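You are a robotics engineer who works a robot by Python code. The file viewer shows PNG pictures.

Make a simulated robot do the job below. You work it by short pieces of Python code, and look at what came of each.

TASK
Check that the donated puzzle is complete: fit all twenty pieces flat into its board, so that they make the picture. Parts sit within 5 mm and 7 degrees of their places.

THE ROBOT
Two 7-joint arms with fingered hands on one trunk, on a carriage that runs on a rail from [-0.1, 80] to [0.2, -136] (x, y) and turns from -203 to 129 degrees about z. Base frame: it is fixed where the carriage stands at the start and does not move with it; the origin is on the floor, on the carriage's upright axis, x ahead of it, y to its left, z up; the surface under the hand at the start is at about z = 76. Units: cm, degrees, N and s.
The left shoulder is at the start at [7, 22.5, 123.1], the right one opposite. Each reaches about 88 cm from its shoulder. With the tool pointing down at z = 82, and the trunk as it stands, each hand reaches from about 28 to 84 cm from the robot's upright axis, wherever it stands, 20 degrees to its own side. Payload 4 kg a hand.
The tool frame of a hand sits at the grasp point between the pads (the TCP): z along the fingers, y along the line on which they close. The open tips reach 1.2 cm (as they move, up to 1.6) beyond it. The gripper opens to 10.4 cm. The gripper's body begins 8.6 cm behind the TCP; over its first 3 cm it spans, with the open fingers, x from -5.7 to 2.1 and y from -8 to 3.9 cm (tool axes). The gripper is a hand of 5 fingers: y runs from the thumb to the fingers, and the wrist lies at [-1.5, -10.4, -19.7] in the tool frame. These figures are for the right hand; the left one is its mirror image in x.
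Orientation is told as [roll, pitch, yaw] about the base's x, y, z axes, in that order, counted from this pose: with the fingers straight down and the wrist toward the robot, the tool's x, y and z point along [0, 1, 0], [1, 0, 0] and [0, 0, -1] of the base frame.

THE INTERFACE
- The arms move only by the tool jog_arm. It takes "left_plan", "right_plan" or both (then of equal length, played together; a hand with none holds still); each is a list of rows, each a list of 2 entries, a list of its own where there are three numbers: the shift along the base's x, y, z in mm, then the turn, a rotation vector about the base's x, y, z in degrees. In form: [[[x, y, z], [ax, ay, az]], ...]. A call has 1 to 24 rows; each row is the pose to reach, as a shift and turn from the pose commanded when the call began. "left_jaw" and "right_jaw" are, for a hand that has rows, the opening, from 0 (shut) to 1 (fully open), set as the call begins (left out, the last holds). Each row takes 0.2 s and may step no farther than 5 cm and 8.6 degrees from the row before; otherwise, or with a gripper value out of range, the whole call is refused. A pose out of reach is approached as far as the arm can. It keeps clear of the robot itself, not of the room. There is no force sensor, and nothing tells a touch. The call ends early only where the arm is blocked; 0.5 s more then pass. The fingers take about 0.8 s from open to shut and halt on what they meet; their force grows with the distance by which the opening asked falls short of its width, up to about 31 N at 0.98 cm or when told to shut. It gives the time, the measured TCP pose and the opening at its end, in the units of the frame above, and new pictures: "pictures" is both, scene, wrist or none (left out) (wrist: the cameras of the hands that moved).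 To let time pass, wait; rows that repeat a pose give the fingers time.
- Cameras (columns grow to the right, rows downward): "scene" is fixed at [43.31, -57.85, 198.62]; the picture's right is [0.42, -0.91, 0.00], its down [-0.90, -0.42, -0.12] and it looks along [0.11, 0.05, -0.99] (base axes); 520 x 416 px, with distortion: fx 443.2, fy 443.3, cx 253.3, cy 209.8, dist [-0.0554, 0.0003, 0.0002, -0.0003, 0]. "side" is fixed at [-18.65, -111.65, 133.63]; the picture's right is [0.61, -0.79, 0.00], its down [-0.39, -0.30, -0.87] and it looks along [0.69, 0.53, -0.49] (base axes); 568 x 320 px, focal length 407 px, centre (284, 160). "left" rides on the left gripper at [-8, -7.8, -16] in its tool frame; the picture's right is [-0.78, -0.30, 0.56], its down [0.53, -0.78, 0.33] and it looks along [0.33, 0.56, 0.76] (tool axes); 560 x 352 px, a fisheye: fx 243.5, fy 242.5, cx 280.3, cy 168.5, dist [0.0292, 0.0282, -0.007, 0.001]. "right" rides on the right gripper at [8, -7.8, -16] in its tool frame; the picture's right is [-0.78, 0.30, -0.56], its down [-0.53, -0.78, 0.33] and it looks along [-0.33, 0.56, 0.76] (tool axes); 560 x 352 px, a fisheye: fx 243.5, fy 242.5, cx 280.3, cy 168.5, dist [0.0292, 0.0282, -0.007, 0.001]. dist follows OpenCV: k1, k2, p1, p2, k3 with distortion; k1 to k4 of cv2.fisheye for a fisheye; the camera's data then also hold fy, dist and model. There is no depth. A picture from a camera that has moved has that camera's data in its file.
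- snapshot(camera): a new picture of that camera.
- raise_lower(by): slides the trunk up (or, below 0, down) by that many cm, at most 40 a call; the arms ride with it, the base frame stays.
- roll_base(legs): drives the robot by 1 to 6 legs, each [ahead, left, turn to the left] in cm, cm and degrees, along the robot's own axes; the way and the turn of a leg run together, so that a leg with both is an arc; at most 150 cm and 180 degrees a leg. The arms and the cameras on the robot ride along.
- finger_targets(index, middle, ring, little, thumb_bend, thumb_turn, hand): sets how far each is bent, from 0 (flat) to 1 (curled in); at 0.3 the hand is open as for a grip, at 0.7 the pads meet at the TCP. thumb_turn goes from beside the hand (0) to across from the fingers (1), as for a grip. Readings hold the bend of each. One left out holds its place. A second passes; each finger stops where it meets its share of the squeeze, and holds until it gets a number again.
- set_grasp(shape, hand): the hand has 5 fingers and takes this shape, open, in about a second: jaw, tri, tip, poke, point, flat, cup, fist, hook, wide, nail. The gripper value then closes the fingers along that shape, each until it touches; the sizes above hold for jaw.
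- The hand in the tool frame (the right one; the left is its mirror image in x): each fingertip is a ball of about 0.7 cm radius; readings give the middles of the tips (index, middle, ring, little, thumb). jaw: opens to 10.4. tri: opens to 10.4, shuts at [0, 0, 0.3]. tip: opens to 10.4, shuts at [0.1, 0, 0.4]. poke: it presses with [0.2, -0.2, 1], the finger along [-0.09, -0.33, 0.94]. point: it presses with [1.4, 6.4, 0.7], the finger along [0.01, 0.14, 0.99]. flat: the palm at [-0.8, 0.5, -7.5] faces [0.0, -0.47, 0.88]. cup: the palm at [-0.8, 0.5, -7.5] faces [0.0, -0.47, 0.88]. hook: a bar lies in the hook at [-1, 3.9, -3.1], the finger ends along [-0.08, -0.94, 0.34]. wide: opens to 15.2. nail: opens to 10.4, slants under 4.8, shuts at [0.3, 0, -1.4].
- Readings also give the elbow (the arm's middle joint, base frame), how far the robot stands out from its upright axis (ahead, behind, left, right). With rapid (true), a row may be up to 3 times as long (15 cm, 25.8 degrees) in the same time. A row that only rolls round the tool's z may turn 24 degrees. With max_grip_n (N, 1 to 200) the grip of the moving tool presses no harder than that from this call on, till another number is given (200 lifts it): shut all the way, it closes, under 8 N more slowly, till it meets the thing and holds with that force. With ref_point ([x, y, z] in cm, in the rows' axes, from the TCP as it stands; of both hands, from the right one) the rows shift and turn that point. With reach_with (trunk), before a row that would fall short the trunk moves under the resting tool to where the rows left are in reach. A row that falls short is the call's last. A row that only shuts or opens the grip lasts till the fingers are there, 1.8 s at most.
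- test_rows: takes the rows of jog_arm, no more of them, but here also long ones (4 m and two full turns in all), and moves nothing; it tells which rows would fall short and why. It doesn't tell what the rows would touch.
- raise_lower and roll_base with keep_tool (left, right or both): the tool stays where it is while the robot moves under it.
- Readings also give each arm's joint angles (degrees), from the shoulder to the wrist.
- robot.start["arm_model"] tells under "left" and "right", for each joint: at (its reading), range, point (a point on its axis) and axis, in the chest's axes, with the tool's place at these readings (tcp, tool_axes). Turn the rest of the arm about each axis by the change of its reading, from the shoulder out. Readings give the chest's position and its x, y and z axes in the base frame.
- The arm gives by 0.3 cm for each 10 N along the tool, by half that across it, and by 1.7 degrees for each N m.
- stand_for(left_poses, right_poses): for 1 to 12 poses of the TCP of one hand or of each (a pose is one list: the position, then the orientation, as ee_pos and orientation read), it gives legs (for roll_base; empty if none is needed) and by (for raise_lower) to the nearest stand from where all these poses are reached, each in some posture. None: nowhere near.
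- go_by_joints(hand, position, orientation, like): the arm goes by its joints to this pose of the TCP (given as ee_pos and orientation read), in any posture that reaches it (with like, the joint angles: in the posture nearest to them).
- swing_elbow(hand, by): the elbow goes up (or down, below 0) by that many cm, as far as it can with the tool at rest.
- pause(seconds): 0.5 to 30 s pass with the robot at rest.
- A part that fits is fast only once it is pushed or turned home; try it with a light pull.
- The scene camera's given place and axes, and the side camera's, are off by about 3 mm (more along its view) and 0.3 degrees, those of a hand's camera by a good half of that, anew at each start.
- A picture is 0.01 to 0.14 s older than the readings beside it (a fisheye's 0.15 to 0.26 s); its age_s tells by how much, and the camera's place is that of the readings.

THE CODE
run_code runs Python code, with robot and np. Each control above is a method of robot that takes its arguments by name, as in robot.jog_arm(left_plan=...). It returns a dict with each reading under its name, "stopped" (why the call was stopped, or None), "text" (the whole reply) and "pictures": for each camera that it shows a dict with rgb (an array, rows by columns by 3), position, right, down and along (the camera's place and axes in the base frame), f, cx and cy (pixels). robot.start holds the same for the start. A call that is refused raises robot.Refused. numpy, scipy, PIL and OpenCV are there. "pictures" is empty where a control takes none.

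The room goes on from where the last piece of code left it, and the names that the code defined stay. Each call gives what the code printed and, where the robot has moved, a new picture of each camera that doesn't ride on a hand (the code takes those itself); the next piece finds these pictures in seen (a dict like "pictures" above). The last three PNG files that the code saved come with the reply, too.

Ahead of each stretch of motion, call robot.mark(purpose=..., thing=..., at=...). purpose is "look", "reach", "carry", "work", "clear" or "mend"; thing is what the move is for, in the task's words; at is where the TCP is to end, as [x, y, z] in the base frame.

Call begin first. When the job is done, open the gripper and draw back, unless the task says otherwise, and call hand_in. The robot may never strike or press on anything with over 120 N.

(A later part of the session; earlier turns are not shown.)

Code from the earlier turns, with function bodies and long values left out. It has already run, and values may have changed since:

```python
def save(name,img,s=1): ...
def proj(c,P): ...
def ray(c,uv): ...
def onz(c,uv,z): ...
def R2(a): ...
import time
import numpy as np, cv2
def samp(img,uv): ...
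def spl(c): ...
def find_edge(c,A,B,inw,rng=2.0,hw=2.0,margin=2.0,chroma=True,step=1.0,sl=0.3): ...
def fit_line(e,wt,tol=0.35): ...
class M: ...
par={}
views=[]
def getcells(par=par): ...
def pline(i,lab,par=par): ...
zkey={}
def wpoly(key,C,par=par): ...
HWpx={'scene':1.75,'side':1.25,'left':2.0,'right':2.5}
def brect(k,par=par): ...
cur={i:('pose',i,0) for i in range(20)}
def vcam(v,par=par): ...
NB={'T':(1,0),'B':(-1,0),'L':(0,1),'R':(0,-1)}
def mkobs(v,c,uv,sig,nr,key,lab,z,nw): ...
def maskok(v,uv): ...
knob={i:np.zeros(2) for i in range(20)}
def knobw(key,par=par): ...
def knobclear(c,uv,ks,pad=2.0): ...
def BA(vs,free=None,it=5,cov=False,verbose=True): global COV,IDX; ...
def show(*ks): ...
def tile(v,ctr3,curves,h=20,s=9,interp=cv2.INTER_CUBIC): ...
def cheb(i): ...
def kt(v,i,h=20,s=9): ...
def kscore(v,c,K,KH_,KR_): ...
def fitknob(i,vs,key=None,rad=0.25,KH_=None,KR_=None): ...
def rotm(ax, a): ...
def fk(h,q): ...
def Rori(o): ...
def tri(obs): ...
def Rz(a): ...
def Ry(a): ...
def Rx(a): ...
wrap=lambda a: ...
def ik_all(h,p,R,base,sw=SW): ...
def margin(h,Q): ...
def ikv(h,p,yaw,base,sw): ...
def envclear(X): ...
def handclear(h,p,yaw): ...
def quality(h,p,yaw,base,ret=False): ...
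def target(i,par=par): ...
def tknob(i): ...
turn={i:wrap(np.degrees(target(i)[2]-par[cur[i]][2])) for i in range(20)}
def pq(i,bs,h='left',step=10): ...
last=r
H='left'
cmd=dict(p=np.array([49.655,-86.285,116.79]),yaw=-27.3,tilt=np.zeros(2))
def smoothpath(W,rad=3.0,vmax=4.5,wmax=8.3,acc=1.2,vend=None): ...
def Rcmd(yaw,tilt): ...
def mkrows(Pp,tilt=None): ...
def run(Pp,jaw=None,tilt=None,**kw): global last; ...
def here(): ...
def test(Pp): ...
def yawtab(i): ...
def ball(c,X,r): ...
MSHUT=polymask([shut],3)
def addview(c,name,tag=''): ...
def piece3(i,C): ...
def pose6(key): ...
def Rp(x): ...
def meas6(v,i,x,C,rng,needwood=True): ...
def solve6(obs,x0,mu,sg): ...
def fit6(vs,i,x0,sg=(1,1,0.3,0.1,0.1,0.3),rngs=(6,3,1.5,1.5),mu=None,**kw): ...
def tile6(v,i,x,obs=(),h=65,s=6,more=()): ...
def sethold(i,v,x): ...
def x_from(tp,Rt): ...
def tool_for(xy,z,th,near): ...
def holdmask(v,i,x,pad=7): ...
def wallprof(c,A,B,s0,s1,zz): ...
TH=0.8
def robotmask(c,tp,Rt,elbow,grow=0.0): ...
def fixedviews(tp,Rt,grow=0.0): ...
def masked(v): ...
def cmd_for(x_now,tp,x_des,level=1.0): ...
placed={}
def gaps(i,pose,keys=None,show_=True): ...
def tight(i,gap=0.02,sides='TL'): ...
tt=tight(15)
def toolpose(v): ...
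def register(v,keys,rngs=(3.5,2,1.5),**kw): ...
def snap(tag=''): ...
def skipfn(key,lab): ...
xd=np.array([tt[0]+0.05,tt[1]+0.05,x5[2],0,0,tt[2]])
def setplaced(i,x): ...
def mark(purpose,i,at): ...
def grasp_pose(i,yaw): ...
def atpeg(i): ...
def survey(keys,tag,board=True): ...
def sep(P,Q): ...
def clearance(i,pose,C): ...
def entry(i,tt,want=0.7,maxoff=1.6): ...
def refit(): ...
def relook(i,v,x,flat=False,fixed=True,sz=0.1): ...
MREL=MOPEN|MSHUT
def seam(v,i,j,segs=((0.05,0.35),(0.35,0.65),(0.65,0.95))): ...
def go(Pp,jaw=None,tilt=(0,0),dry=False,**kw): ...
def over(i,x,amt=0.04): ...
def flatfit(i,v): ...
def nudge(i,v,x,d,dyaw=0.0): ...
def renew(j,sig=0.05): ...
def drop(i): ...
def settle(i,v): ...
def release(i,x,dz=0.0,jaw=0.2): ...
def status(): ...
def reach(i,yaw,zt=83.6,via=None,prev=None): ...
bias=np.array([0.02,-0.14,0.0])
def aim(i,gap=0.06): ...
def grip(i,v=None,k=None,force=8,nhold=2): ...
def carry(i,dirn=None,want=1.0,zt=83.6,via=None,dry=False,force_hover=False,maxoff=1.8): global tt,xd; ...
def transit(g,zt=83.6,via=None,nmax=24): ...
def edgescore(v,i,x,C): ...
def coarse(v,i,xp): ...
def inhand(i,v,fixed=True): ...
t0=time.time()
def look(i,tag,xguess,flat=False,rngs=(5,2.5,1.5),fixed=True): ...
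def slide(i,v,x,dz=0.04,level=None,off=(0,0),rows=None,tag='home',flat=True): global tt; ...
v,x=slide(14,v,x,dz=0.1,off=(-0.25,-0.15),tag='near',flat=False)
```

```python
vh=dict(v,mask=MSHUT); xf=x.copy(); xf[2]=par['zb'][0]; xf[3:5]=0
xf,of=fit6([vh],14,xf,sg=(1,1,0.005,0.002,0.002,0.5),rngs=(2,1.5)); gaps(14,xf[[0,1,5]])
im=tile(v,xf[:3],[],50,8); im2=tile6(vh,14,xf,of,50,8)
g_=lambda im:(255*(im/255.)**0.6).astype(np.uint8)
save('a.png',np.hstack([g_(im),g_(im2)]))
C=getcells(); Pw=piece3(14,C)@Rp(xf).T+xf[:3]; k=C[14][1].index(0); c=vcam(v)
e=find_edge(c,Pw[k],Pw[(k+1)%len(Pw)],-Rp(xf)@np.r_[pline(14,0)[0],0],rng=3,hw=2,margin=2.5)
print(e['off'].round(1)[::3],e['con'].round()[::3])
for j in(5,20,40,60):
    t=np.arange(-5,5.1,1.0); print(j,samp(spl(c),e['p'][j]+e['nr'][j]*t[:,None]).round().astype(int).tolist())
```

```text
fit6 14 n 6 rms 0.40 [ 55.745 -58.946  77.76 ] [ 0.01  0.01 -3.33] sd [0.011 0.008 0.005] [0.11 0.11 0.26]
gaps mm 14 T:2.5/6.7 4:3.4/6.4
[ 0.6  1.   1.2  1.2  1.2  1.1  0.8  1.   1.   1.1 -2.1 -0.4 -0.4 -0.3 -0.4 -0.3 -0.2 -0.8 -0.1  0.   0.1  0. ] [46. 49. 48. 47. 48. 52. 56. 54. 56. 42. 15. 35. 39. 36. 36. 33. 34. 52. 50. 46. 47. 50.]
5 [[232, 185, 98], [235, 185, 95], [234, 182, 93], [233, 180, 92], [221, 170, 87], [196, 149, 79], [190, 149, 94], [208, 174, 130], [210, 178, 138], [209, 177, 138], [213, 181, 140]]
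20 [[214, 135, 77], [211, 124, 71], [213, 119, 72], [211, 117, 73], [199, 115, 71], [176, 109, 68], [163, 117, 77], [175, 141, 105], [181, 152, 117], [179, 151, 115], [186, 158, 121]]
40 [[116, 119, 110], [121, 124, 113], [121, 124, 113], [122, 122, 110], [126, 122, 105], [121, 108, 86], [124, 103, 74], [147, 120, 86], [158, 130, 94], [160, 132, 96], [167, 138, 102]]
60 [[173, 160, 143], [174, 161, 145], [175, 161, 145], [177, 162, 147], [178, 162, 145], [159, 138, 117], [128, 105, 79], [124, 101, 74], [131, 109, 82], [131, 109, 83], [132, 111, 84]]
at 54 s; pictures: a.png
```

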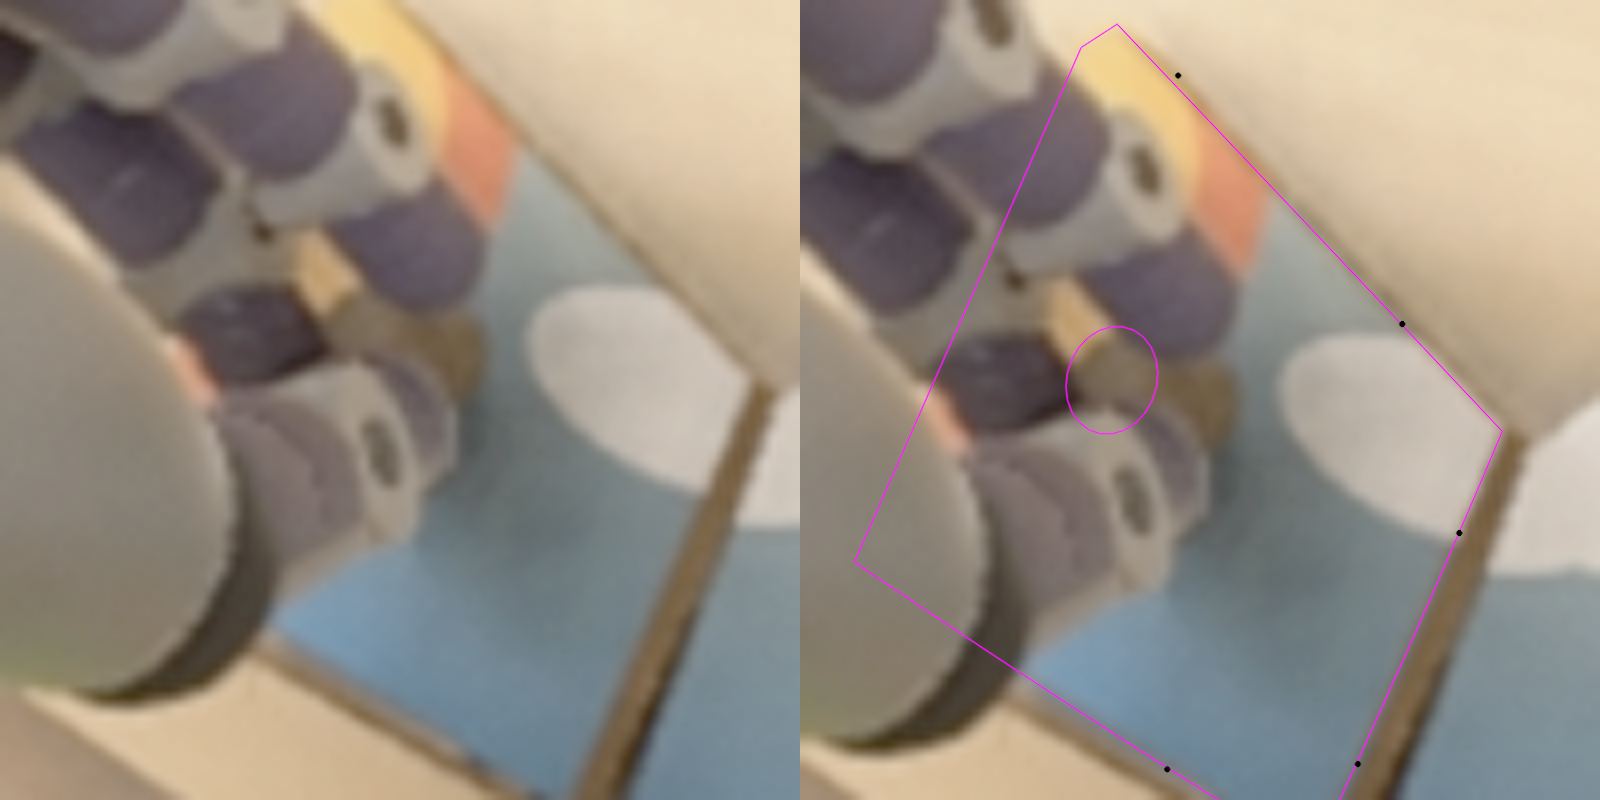

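```python
from scipy.special import ndtr
SIG={'left':0.72,'right':1.15,'scene':0.62,'side':0.5}
UW=np.array([1,0.78,0.52]); UW/=np.linalg.norm(UW); PW_=np.eye(3)-np.outer(UW,UW)
def refine3(c,name,e,down,rng=1.6):
    """three-layer fit (face | wall | ground) about the predicted line; overwrites off, con, good"""
    sg=SIG[name]; w=((proj(c,e['X']+down)-e['p'])*e['nr']).sum(1); w=np.clip(w,0,None); n=len(w)
    t=np.arange(-rng-2.2*sg-0.5,rng+2.2*sg+0.5+min(w.mean(),1.5)+1e-6,0.5); tg=np.c_[-e['nr'][:,1],e['nr'][:,0]]
    I=sum(k*samp(spl(c),e['p'][:,None]+e['nr'][:,None]*t[None,:,None]+tg[:,None]*o) for o,k in((-1,.25),(0,.5),(1,.25)))
    t0=np.arange(-rng,rng+1e-6,0.2); a=ndtr((t[None]-t0[:,None])/sg)[None]; b=ndtr((t[None,None]-t0[None,:,None]-w[:,None,None])/sg)
    A=np.stack([np.broadcast_to(1-a,b.shape),a-b,b],-1)          # n,T0,t,3
    AtA=np.einsum('nkti,nktj->nkij',A,A); Il=I@UW; Ic=I-Il[...,None]*UW
    # luminance along wood colour: wall tied loosely to 0.7*ground ; chroma: wall ~0, ground ~0 (loose)
    Rl=0.02*np.outer([0,1,-.7],[0,1,-.7])+1e-4*np.eye(3); Rc=np.diag([1e-4,1.0,0.03])
    bl=np.einsum('nkti,nt->nki',A,Il); xl=np.linalg.solve(AtA+Rl,bl[...,None])[...,0]; bc=np.einsum('nkti,ntc->nkic',A,Ic); xc=np.linalg.solve(AtA+Rc,bc)
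    WL=0.2
    cost=WL*((Il**2).sum(1)[:,None]-(xl*bl).sum(-1))+(Ic**2).sum((1,2))[:,None]-(xc*bc).sum((-1,-2))
    j=cost.argmin(1); ar=np.arange(n); jj=np.clip(j,1,len(t0)-2); y0,y1,y2=cost[ar,jj-1],cost[ar,jj],cost[ar,jj+1]; cur_=y0-2*y1+y2
    off=t0[jj]+0.2*np.clip(0.5*(y0-y2)/np.maximum(cur_,1e-6),-1,1)
    e['off']=off; e['good']=(j>0)&(j<len(t0)-1)&(cur_>0); e['ci']=xl[ar,j,0,None]*UW+xc[ar,j,0]; 
    f=np.clip(w/1.5,0,1)[:,None]; e['co']=f*(xl[ar,j,1,None]*UW+xc[ar,j,1])+(1-f)*(xl[ar,j,2,None]*UW+xc[ar,j,2])
    e['con']=np.sqrt(np.maximum(cur_,0)/0.04/2*sg*3.545*0.5); e['rms']=np.sqrt(np.maximum(y1,0)/len(t)); e['con']*=1/np.sqrt(1+(e['rms']/(0.15*e['con']+2))**4); e['w']=w
    e['uv']=e['p']+e['nr']*off[:,None]; return e
for sg in(0.55,0.65,0.75,0.85):
    SIG['left']=sg; rr=[]
    for kk in range(len(Pw)):
        e=find_edge(c,Pw[kk],Pw[(kk+1)%len(Pw)],-Rp(xf)@np.r_[pline(14,C[14][1][kk])[0],0],rng=2,hw=2,margin=2.5)
        if e is None: continue
        e=refine3(c,'left',e,np.array([0,0,-TH])); ok=e['good']&maskok(vh,e['p'])
        if ok.any(): rr.append(round(np.median(e['rms'][ok]),2))
        if kk==k and sg==0.75: print(e['off'].round(1)[::3],e['con'].round()[::3],e['w'].round(1)[::10])
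    print(sg,rr)
def sigtest(v,sgs):
    c=vcam(v); C=getcells(); out=[]
    for sg in sgs:
        SIG[v['name']]=sg; rr=[]
        for key in {o['key'] for o in v['obs'] if not isinstance(o['key'],str)}:
            i=key[1]; Pw=wpoly(key,C)
            for kk,lab in enumerate(C[i][1]):
                e=find_edge(c,Pw[kk],Pw[(kk+1)%len(Pw)],-np.r_[R2(par[key][2])@pline(i,lab)[0],0],rng=1.5,hw=2,margin=2.5)
                if e is None: continue
                e=refine3(c,v['name'],e,np.array([0,0,-TH]),1.0); ok=e['good']&maskok(v,e['p'])&(e['con']>35); rr+=list((e['rms']/e['con'])[ok])
        out.append(round(np.median(rr),4))
    print(v['name'],v['id'],dict(zip(sgs,out)))
sigtest(views[0],(0.4,0.5,0.6,0.7,0.8)); sigtest(views[1],(0.3,0.4,0.5,0.6)); sigtest(views[6],(0.5,0.6,0.7,0.8)); sigtest(views[3],(0.8,1.0,1.2,1.4))
```

```text
0.55 [np.float64(7.93), np.float64(3.81), np.float64(4.21)]
0.65 [np.float64(7.78), np.float64(3.44), np.float64(3.7)]
[-0.6 -0.3 -0.   0.1  0.  -0.2  0.   0.1  0.1 -0.1 -0.2 -0.1 -0.   0.  -0.1 -0.1  0.1 -0.6  0.1  0.2  0.3  0.2] [34. 42. 47. 53. 56. 46. 34. 43. 43. 35. 18. 46. 49. 42. 48. 35. 42. 47. 63. 53. 50. 55.] [1.5 1.5 1.5 1.6 1.6 1.7 1.7]
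0.75 [np.float64(8.52), np.float64(3.29), np.float64(3.54)]
0.85 [np.float64(6.83), np.float64(3.21), np.float64(3.02)]
code55:42: RuntimeWarning: divide by zero encountered in divide
  e=refine3(c,v['name'],e,np.array([0,0,-TH]),1.0); ok=e['good']&maskok(v,e['p'])&(e['con']>35); rr+=list((e['rms']/e['con'])[ok])
scene 0 {0.4: np.float64(0.1345), 0.5: np.float64(0.1148), 0.6: np.float64(0.1014), 0.7: np.float64(0.0887), 0.8: np.float64(0.0808)}
side 1 {0.3: np.float64(0.1328), 0.4: np.float64(0.1278), 0.5: np.float64(0.1146), 0.6: np.float64(0.1081)}
left 6 {0.5: np.float64(0.1598), 0.6: np.float64(0.1291), 0.7: np.float64(0.1021), 0.8: np.float64(0.0814)}
right 3 {0.8: np.float64(0.0867), 1.0: np.float64(0.0635), 1.2: np.float64(0.0598), 1.4: np.float64(0.0699)}
at 54 s; pictures: none, as the robot has not moved
```

```python
import warnings; warnings.filterwarnings('ignore')
SIG.update(left=0.85,scene=0.75,side=0.6,right=1.25)
def pedge(c,name,A,B,nw,down,rng):
    hw=HWpx[name]; e=find_edge(c,A,B,-nw,rng=rng,hw=hw,margin=hw+0.5)
    if e is not None and rng<=1.6: e=refine3(c,name,e,down,1.6)
    return e
def measure(v,keys,rng=2.0,board=True,maxd=1e9,skip=None):
    c=vcam(v); C=getcells(); obs=[]; hw=HWpx[v['name']]; ks=[knobw(k) for k in keys]; Hh,Ww=c['rgb'].shape[:2]
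    for key in keys:
        i=key[1]; Pw=wpoly(key,C); n=len(Pw); m=Pw.mean(0)
        if (m-c['position'])@c['along']<0.25*np.linalg.norm(m-c['position']) or np.linalg.norm(m-c['position'])>maxd: continue
        if v['name']=='left' and (c['position'][2]-m[2])/np.linalg.norm(m-c['position'])<0.3: continue
        for k,lab in enumerate(C[i][1]):
            if skip is not None and skip(key,lab): continue
            A,B=Pw[k],Pw[(k+1)%n]; nw=R2(par[key][2])@pline(i,lab)[0]
            pp=proj(c,np.array([A,(A+B)/2,B]))
            if not (maskok(v,pp)&(pp[:,0]>0)&(pp[:,0]<Ww)&(pp[:,1]>0)&(pp[:,1]<Hh)).any(): continue
            atrim=zkey.get(key)=='zb' and isinstance(lab,str)
            e=pedge(c,v['name'],A,B,np.r_[nw,0],np.array([0,0,-(0.3 if atrim else TH)]),rng)
            if e is None: continue
            wood=(e['co'][:,0]>=e['co'][:,1])&(e['co'][:,1]>=e['co'][:,2])
            wt=e['good']*wood*maskok(v,e['p'])*knobclear(c,e['p'],[K for K in ks if np.linalg.norm(K-m)<12])*np.clip(e['con']/40,0,1)**2*(e['con']>12)
            for uv,sig,nr in fit_line(e,wt): obs.append(mkobs(v,c,uv,np.hypot(sig,0.3) if atrim else sig,nr,key,lab,A[2],nw))
    if board:
        for bk in('bout','bin'):
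            Pw=brect(bk); inb=[wpoly(k,C) for k in keys if zkey.get(k)=='zb']
            for k,lab in enumerate('TRBL'):
                nw=R2(par['board'][2])@np.array(NB[lab],float); A,B=Pw[k],Pw[(k+1)%4]
                if bk=='bin':
                    if (A-c['position'])[:2]@nw/(c['position'][2]-A[2])*0.6*c['f']/np.linalg.norm((A+B)/2-c['position'])<2.0 or v.get('nobin'): continue
                for q in range(4):
                    a=A+(B-A)*q/4; b=A+(B-A)*(q+1)/4; m=(a+b)/2
                    if (m-c['position'])@c['along']<0.25*np.linalg.norm(m-c['position']) or np.linalg.norm(m-c['position'])>maxd: continue
                    sg=1 if bk=='bout' else -1
                    e=find_edge(c,a,b,-sg*np.r_[nw,0],rng=rng,hw=hw,margin=hw,chroma=False)
                    if e is None: continue
                    wood=(e['co'][:,0]>=e['co'][:,1])&(e['co'][:,1]>=e['co'][:,2]+5)&(e['ci'][:,0]>=e['ci'][:,2]+30)&(e['ci'].sum(1)>e['co'].sum(1))
                    wt=e['good']*wood*maskok(v,e['p'])*np.clip(e['con']/45,0,1)**2*(e['con']>15)*knobclear(c,e['p'],[K for K in ks if np.linalg.norm(K-m)<12])
                    if bk=='bin':
                        for Pq in inb: wt=wt*np.array([cv2.pointPolygonTest(Pq[:,:2].astype(np.float32),(float(X[0]),float(X[1])),True)<-1.2 for X in e['X']])
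                    for uv,sig,nr in fit_line(e,wt): obs.append(mkobs(v,c,uv,np.hypot(sig,0.12),nr,bk,lab,A[2],nw))
    v['obs']=obs; return len(obs)
def meas6(v,i,x,C,rng,needwood=True):
    c=vcam(v); R=Rp(x); Pw=piece3(i,C)@R.T+x[:3]; n=len(Pw); out=[]; K=x[:3]+R@np.r_[knob[i],0]; G={l:g_.mean() for l,g_,L in gaps(i,x[[0,1,5]],show_=False)} if x[2]<par['zb'][0]+2 and np.linalg.norm(x[:2]-target(i)[:2])<5 else {}
    for k,lab in enumerate(C[i][1]):
        nl,d=pline(i,lab); nw=R@np.r_[nl,0]; A,B=Pw[k],Pw[(k+1)%n]; depth=TH; extra_=0
        if lab in G:
            m=(A+B)/2; slope=((c['position']-m)@nw)/(c['position'][2]-m[2]); above=m[2]-(par['zr'][0] if isinstance(lab,str) else par['zb'][0])
            app=G[lab]+above*slope   # apparent width of the strip between this edge and the neighbour's edge
            px=app*c['f']/np.linalg.norm(m-c['position'])*np.cos(np.arctan(abs(slope)))
            if not isinstance(lab,str) and px<2.5: continue
            if px<3.5: extra_=0.25
        e=pedge(c,v['name'],A,B,nw,-R[:,2]*depth,rng)
        if e is None: continue
        wood=(e['co'][:,0]>=e['co'][:,1])&(e['co'][:,1]>=e['co'][:,2]+4) if needwood else True
        wt=e['good']*wood*maskok(v,e['p'])*knobclear(c,e['p'],[K])*np.clip(e['con']/35,0,1)**2*(e['con']>10)
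        for uv,sig,nr in fit_line(e,wt):
            X=onz(c,uv,x[2]); X2=onz(c,uv+nr*0.5,x[2]); out.append(dict(o=c['position'],r=ray(c,uv),n=nl,d=d,sc=abs((X2-X)@nw)*2,sig=np.hypot(sig,extra_),b=par[('bias',v['name'])][0],uv=uv,lab=lab,v=v['id']))
    return out
def remeasure(w):
    if not w['obs']: return
    ke={(o['key'],o['lab']) for o in w['obs']}; keys=list({k for k,l in ke if not isinstance(k,str)})
    measure(w,keys,rng=1.5,board=any(isinstance(k,str) for k,l in ke),skip=lambda k,l:(k,l) not in ke)
t0=time.time(); BA(views,it=1)
for w in views: remeasure(w)
print(time.time()-t0); refit(); show('g','HW','bin','bout',*[('bias',n) for n in HWpx],('pp','left')); status()
for w in views:
    if w['obs']: print(w['name'][:2],w['id'],'%.2f'%(1.48*np.median([abs(o['res']) for o in w['obs']])),end='; ')
register(v,[k for j,k in cur.items() if j!=14],rngs=(1.5,),skip=skipfn); x=inhand(14,v)
xf=x.copy(); xf[2]=par['zb'][0]; xf[3:5]=0
xf,of=fit6([vh],14,xf,sg=(1,1,0.005,0.002,0.002,0.5),rngs=(2,1.5)); gaps(14,xf[[0,1,5]])
```

```text
N 2038 robust chi 0.53 le30:82/0.10px le31:116/0.12px si32:12/0.08px sc33:12/0.13px le35:74/0.07px le36:84/0.06px
22.346010446548462
N 1918 robust chi 0.53 le30:74/0.10px le31:80/0.09px si32:12/0.08px sc33:12/0.15px le35:70/0.07px le36:82/0.06px
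zt 76.719 zr 77.510 zb 77.748 g 0.047 HW [23.894 31.885] bin [24.082 32.132] cam [ 0.0197 -0.0621 -0.444  -0.001  -0.0021 -0.001 ]
g [0.047] +- [0.007]
HW [23.8943 31.8853] +- [0.0426 0.0582]
bin [24.0818 32.1322] +- [0.0238 0.0293]
bout [28.0092 36.0064] +- [0.0231 0.0283]
('bias', 'scene') [0.1077] +- [0.0149]
('bias', 'side') [0.1448] +- [0.0164]
('bias', 'left') [0.1469] +- [0.013]
('bias', 'right') [0.2757] +- [0.0187]
('pp', 'left') [-0.7406 -0.4705] +- [0.1801 0.1758]
off nominal mm/deg 15:(0.2,0.7,-0.1) 1:(0.8,1.5,-0.0) 4:(-0.2,2.8,-0.2) 
sc 0 0.10; si 1 0.10; le 2 0.13; ri 3 0.14; le 4 0.14; le 5 0.03; le 6 0.06; le 9 0.06; le 11 0.07; le 12 0.10; le 14 0.07; le 15 0.07; le 16 0.05; si 17 0.12; sc 18 0.06; le 20 0.06; le 21 0.08; le 22 0.07; le 23 0.06; si 24 0.10; sc 25 0.12; le 27 0.10; le 30 0.10; le 31 0.09; si 32 0.08; sc 33 0.15; le 35 0.07; le 36 0.06; reg 36 near 14 n 84 res 0.05 tool-cmd [-0.016 -0.205  0.165] [-0.15 -0.29 -0.04] | read-cmd [ 0.12 -0.19  0.23] [-0.39 -0.37  0.04] sd [0.008 0.008 0.006]
fit6 14 n 6 rms 0.03 [ 55.727 -58.981  77.868] [-2.31  1.11 -3.44] sd [0.012 0.027 0.074] [1.17 0.8  0.31]
fit6 14 n 12 rms 0.14 [ 55.733 -58.97   77.759] [-0.29  0.11 -3.12] sd [0.007 0.024 0.025] [0.73 0.46 0.22]
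gaps mm 14 T:2.7/6.6 4:4.0/6.4
peg foot in tool [-0.12  0.49  1.95] lowest edge above floor -0.01
fit6 14 n 6 rms 0.04 [ 55.734 -58.967  77.747] [-0.01  0.01 -3.07] sd [0.006 0.008 0.005] [0.11 0.11 0.13]
gaps mm 14 T:2.7/6.5 4:3.9/6.4
at 54 s; pictures: a.png
```

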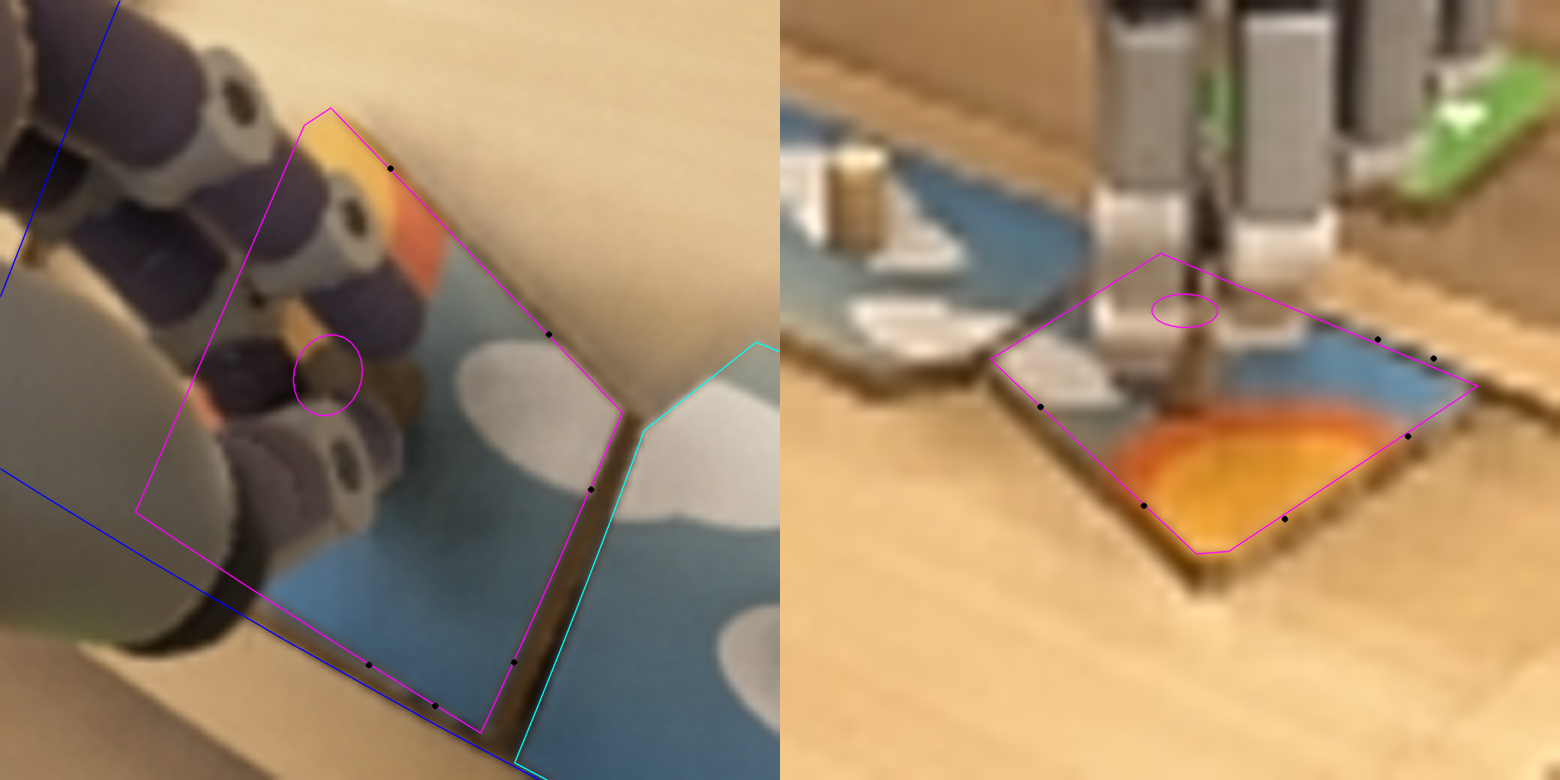

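```python
v,x=slide(14,v,xf,dz=-0.02,level=0,off=(0.05,0.04))
```

```text
aim 14 offset from nominal mm [0.3 1.8] 0.01 deg
step [ 0.42  0.32 -0.02  3.09] tilt [ 0.4 -1.7]
peg foot in tool [-0.118  0.488  1.964]
t=55.1 rows=2 pos [55.79, -58.08, 79.8] err [-0.1  -0.24  0.26] ori [1.0, 1.2, -128.5] dyaw -0.02 w 0.01 q [58, 39, -78, 73, 106, -63, -81] elb [47.0, -25.0, 109.0] cz 123.19
[[-1.04, 0.92, 0.56], [1.01, 0.13, 0.18], [0.07, -0.44, 0.05]]
reg 37 home 14 n 86 res 0.10 tool-cmd [-0.129 -0.283  0.167] [-0.02 -0.06 -0.7 ] | read-cmd [-0.1  -0.24  0.26] [-0.07  0.14 -0.03] sd [0.008 0.008 0.006]
pred [ 56.061 -58.712  77.727] [ 0.11  0.24 -0.63]
fit6 14 n 6 rms 0.16 [ 55.993 -58.787  77.749] [ 0.08  0.04 -2.74] sd [0.008 0.012 0.01 ] [0.23 0.22 0.18]
gaps mm 14 T:0.3/3.7 4:2.3/4.4
at 55 s; pictures: scene, side, a.png
```

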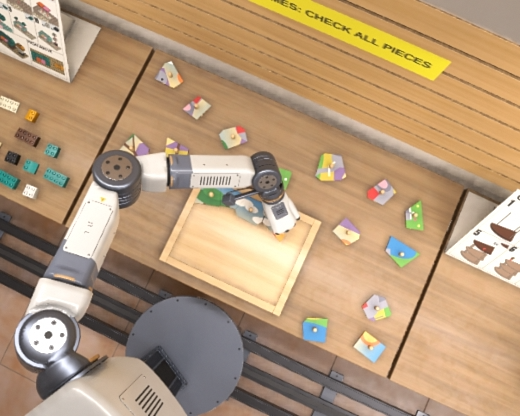

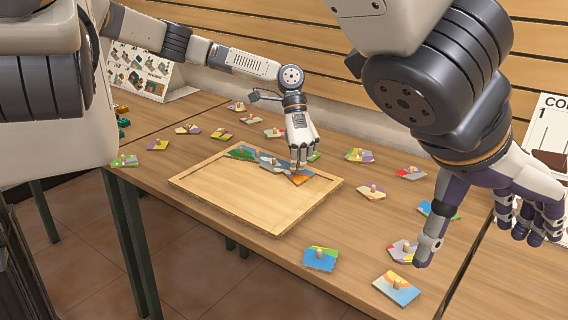

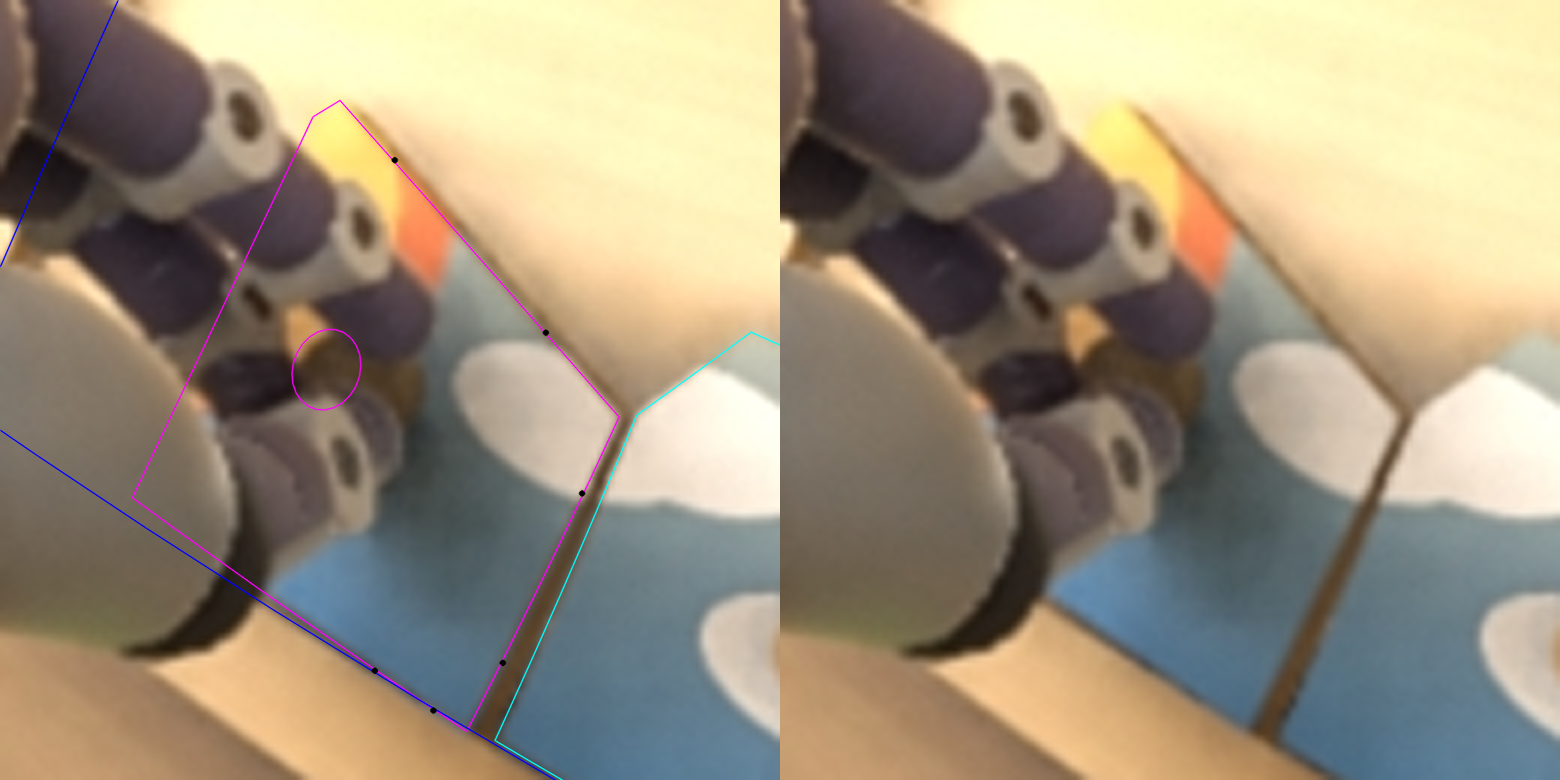

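```python
v,x=nudge(14,v,x,[0.24,0.2,0.0],3.0); print(np.array(last['left_fingertips'])[[0,1,4]].tolist())
```

```text
peg foot in tool [-0.129  0.564  1.944]
t=55.8 rows=1 pos [56.02, -57.75, 79.67] err [-0.11 -0.11  0.13] ori [1.0, 1.0, -125.7] dyaw -0.22 w 0.01 q [58, 40, -78, 74, 105, -62, -79] elb [47.0, -24.0, 109.0] cz 123.19
reg 38 nudge 14 n 90 res 0.10 tool-cmd [-0.166 -0.161  0.148] [ 0.04  0.15 -0.34] | read-cmd [-0.11 -0.11  0.13] [-0.15  0.27 -0.23] sd [0.008 0.008 0.006]
pred [ 56.228 -58.451  77.729] [0.05 0.23 0.62]
fit6 14 n 4 rms 0.14 [ 56.192 -58.535  77.747] [-0.    0.05  0.01] sd [0.018 0.05  0.01 ] [0.23 0.23 0.2 ]
gaps mm 14 T:0.1/0.1 4:0.6/0.4
[[-1.1, 0.92, 0.49], [1.01, 0.01, 0.15], [0.09, -0.42, 0.12]]
at 56 s; pictures: scene, side, a.png
```

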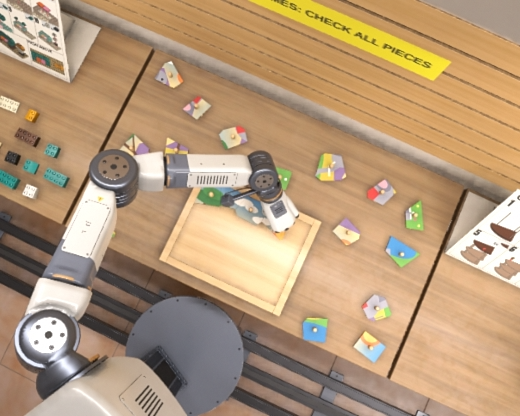

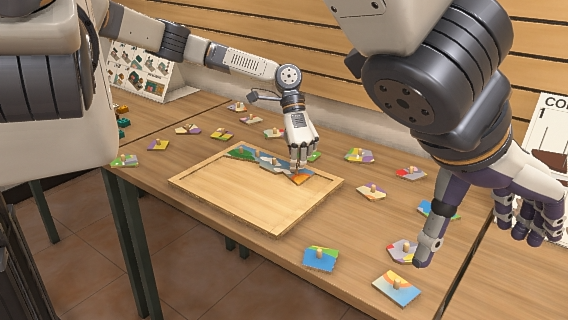

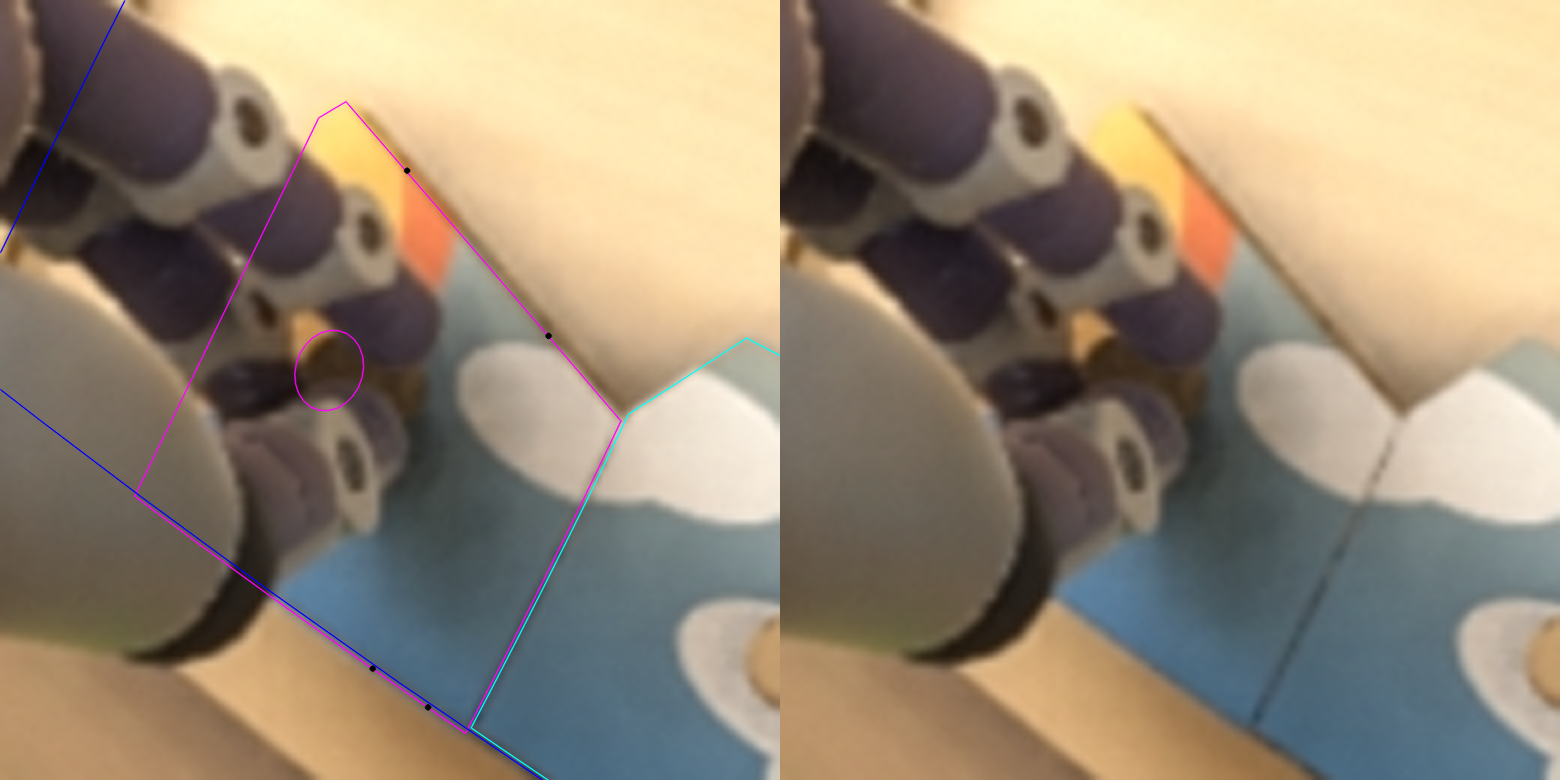

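```python
vr=release(14,x); status(); print(yawtab(9))
```

```text
t=57.1 rows=1 pos [56.25, -57.6, 79.56] err [0.12 0.04 0.02] ori [1.1, 1.0, -125.8] dyaw -0.32 w 2.49 q [58, 40, -78, 74, 105, -62, -79] elb [47.0, -24.0, 109.0] cz 123.19
reg 39 released 14 n 88 res 0.09 tool-cmd [-0.011 -0.044  0.109] [-0.07  0.16 -0.13] | read-cmd [0.12 0.04 0.02] [-0.21  0.19 -0.33] sd [0.008 0.008 0.006]
neighbours moved mm {4: [-0.1, 0.1, 0.0]}
shift on release mm [-2.  1.] -2.42 deg
gaps mm 14 T:0.5/3.5 4:-1.1/0.8
off nominal mm/deg 15:(0.2,0.7,-0.1) 1:(0.8,1.5,-0.0) 4:(-0.2,2.9,-0.2) 14:(-1.1,4.2,-2.4) 
-90:31 -80:30 -70:33 -60:36 -50:36 -40:38 -30:35 -20:32 -10:29 0:26 10:23 20:21 30:19 40:18 50:17 60:17 70:18 80:19 90:19 100:16 110:12
at 57 s; pictures: scene, side, b.png
```

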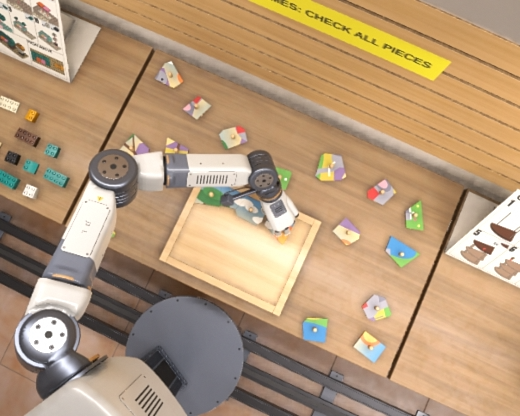

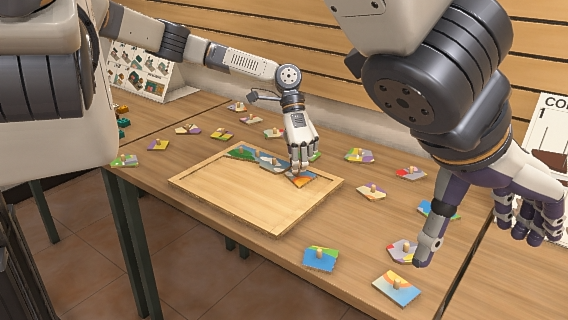

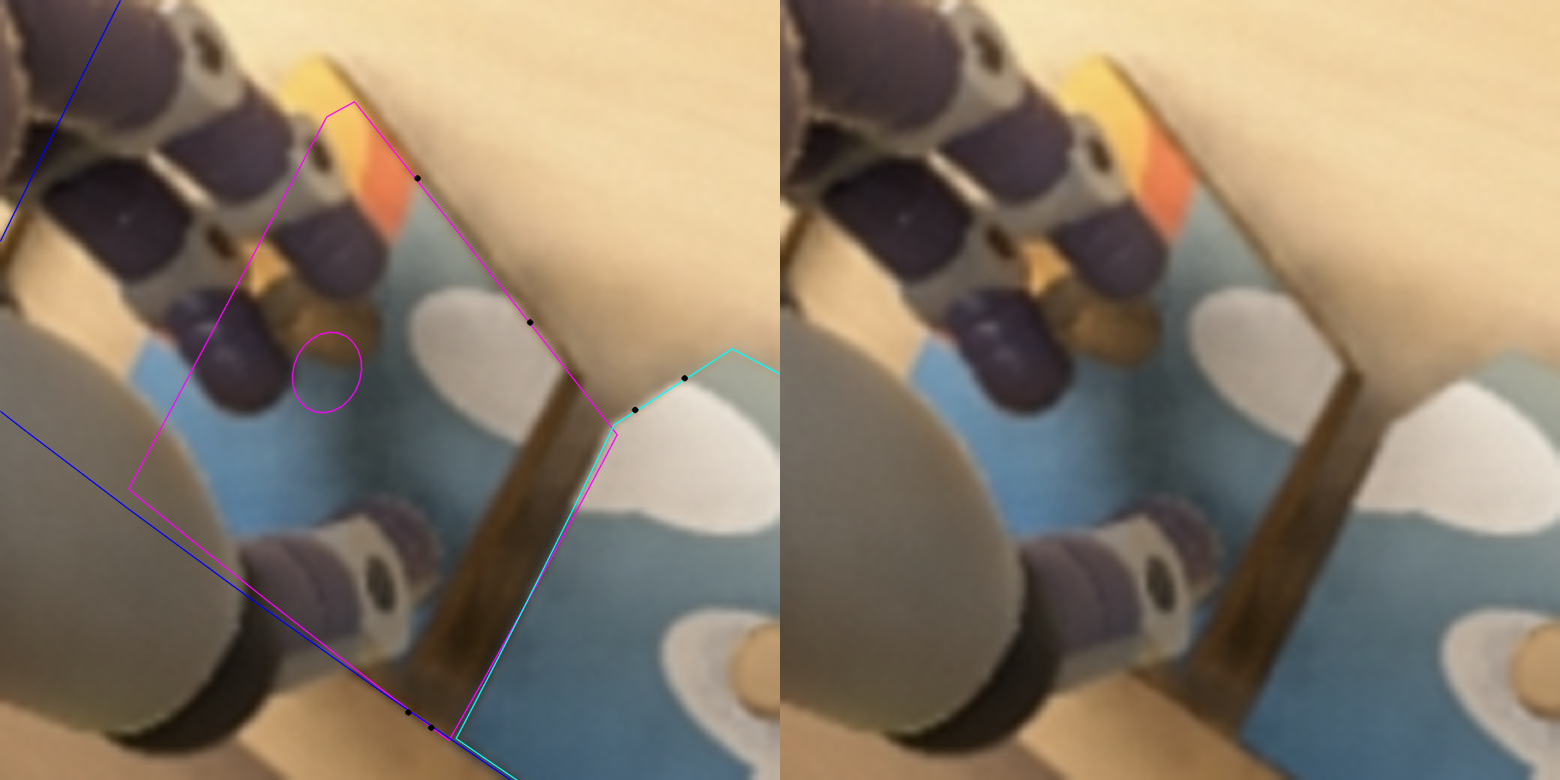

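```python
print(last['left_fingertips'],last['left_bend'])
v=snap('dragged 14'); xg_=pose6(cur[14]); xg_[:2]+=[-0.6,-0.8]; xg_[5]=0; v['mask']=holdmask(v,14,xg_,pad=12)|MREL
register(v,[k for j,k in cur.items() if j!=14],rngs=(4,2,1.5),skip=skipfn); vh=dict(v,mask=MREL); fv=fixedviews(v['tp'],v['Rt'],0.2)
x=coarse(vh,14,xg_); x,o=fit6([vh],14,x,sg=(1,1,0.01,0.005,0.005,0.5),rngs=(3,2,1.5)); x2,o2=fit6([vh]+fv,14,x,sg=(1,1,0.1,0.05,0.05,0.5),rngs=(1.5,1.2)); gaps(14,x[[0,1,5]])
print('peg foot in tool',((x[:3]+Rp(x)@np.r_[knob[14],0]-v['tp'])@v['Rt']).round(2))
save('a.png',np.hstack([g_(tile6(vh,14,x,o,55,7)),g_(tile6(fv[0],14,x,o2,22,17))[:770,:748].repeat(1,0)[:748].copy() if False else np.pad(g_(tile6(fv[0],14,x,o2,22,17)),((0,22),(0,0),(0,0)))]))
rr=robot.snapshot(camera='right')['pictures']['right']; save('b.png',g_(tile(v,x[:3]+Rp(x)@np.r_[knob[14],1.5],[],30,14)))
```

```text
[[-1.05, 2.53, 0.54], [1.01, 1.63, 0.18], [2.44, -0.63, -5.62], [3.56, -0.82, -6.23], [-0.03, -1.91, 0.25]] [0.56, 0.64, 0.95, 0.96, 0.61, 1.0]
reg 40 dragged 14 n 88 res 0.09 tool-cmd [-0.015 -0.039  0.114] [-0.07  0.15 -0.12] | read-cmd [0.12 0.04 0.02] [-0.21  0.19 -0.33] sd [0.008 0.008 0.006]
fit6 14 n 4 rms 0.07 [ 55.474 -59.644  77.748] [-0.03 -0.05 -2.84] sd [0.01  0.014 0.01 ] [0.29 0.28 0.23]
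fit6 14 n 12 rms 0.19 [ 55.461 -59.671  77.744] [-0.76  0.29 -2.98] sd [0.016 0.046 0.031] [1.1  0.78 0.31]
gaps mm 14 T:5.4/9.0 4:10.8/13.1
peg foot in tool [-0.11  2.11  1.86]
at 57 s; pictures: a.png, b.png
```

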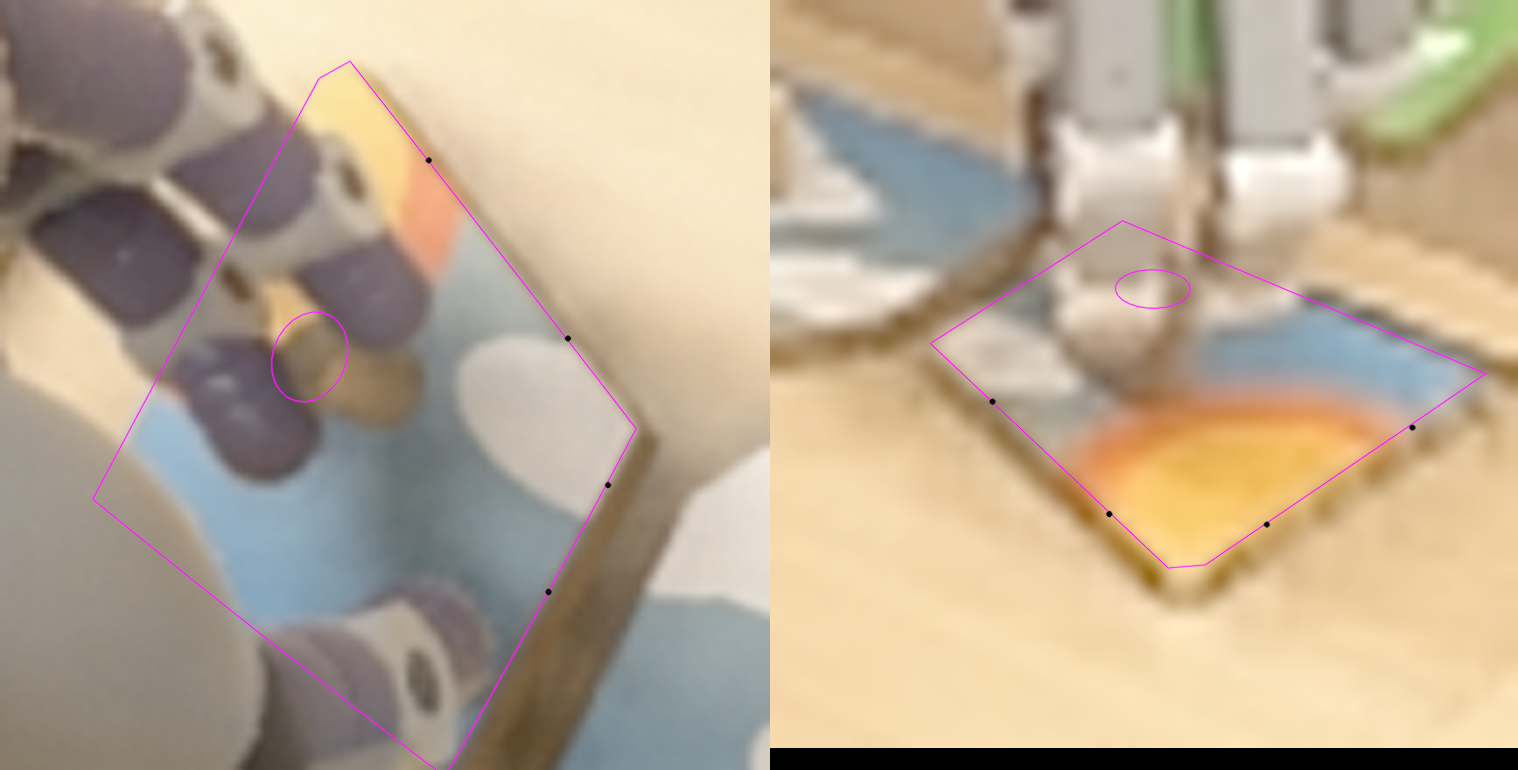

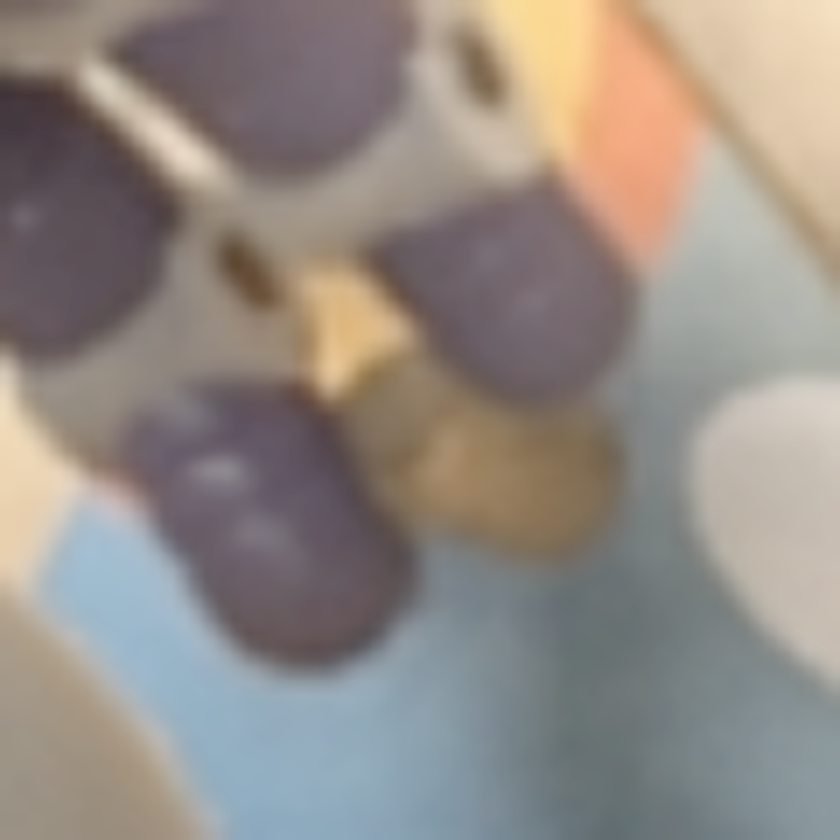

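```python
mark('mend',14,cmd['p'])
r=robot.finger_targets(index=0.46,hand='left'); last=r; print(r['left_fingertips'],r['left_bend'],r['left_ee_pos'])
def loose(i,xg_,tag):
    v=snap(tag); v['mask']=holdmask(v,i,xg_,pad=12)|MREL
    register(v,[k for j,k in cur.items() if j!=i],rngs=(4,2,1.5),skip=skipfn); vh=dict(v,mask=MREL); fv=fixedviews(v['tp'],v['Rt'],0.3)
    xg_=xg_.copy(); xg_[2]=par['zb'][0]; xg_[3:5]=0
    x=coarse(vh,i,xg_); x,o=fit6([vh]+fv,i,x,sg=(1,1,0.01,0.005,0.005,0.5),rngs=(3,2,1.5)); gaps(i,x[[0,1,5]]); v['obs']=[]
    print('peg foot in tool',((x[:3]+Rp(x)@np.r_[knob[i],0]-v['tp'])@v['Rt']).round(2))
    save('a.png',np.hstack([g_(tile6(vh,i,x,o,55,6)),g_(tile6(fv[0],i,x,o,22,15))])); return v,x
v,x=loose(14,x,'freed 14')
```

```text
[[-1.04, 3.76, 0.48], [0.91, 2.34, 0.49], [2.44, -0.63, -5.62], [3.56, -0.82, -6.23], [-0.03, -1.91, 0.25]] [0.46, 0.57, 0.95, 0.96, 0.62, 1.0] [56.14, -57.65, 79.62]
reg 41 freed 14 n 86 res 0.09 tool-cmd [-0.044 -0.086 -0.042] [ 0.05  0.14 -0.24] | read-cmd [ 0.01 -0.01  0.08] [-0.01  0.3  -0.33] sd [0.008 0.008 0.006]
fit6 14 n 14 rms 0.15 [ 54.868 -59.854  77.752] [-0.04  0.04  0.33] sd [0.01  0.013 0.009] [0.28 0.26 0.21]
gaps mm 14 T:13.6/13.2 4:13.7/13.3
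peg foot in tool [-0.47  2.62  1.68]
at 58 s; pictures: scene, side, a.png
```

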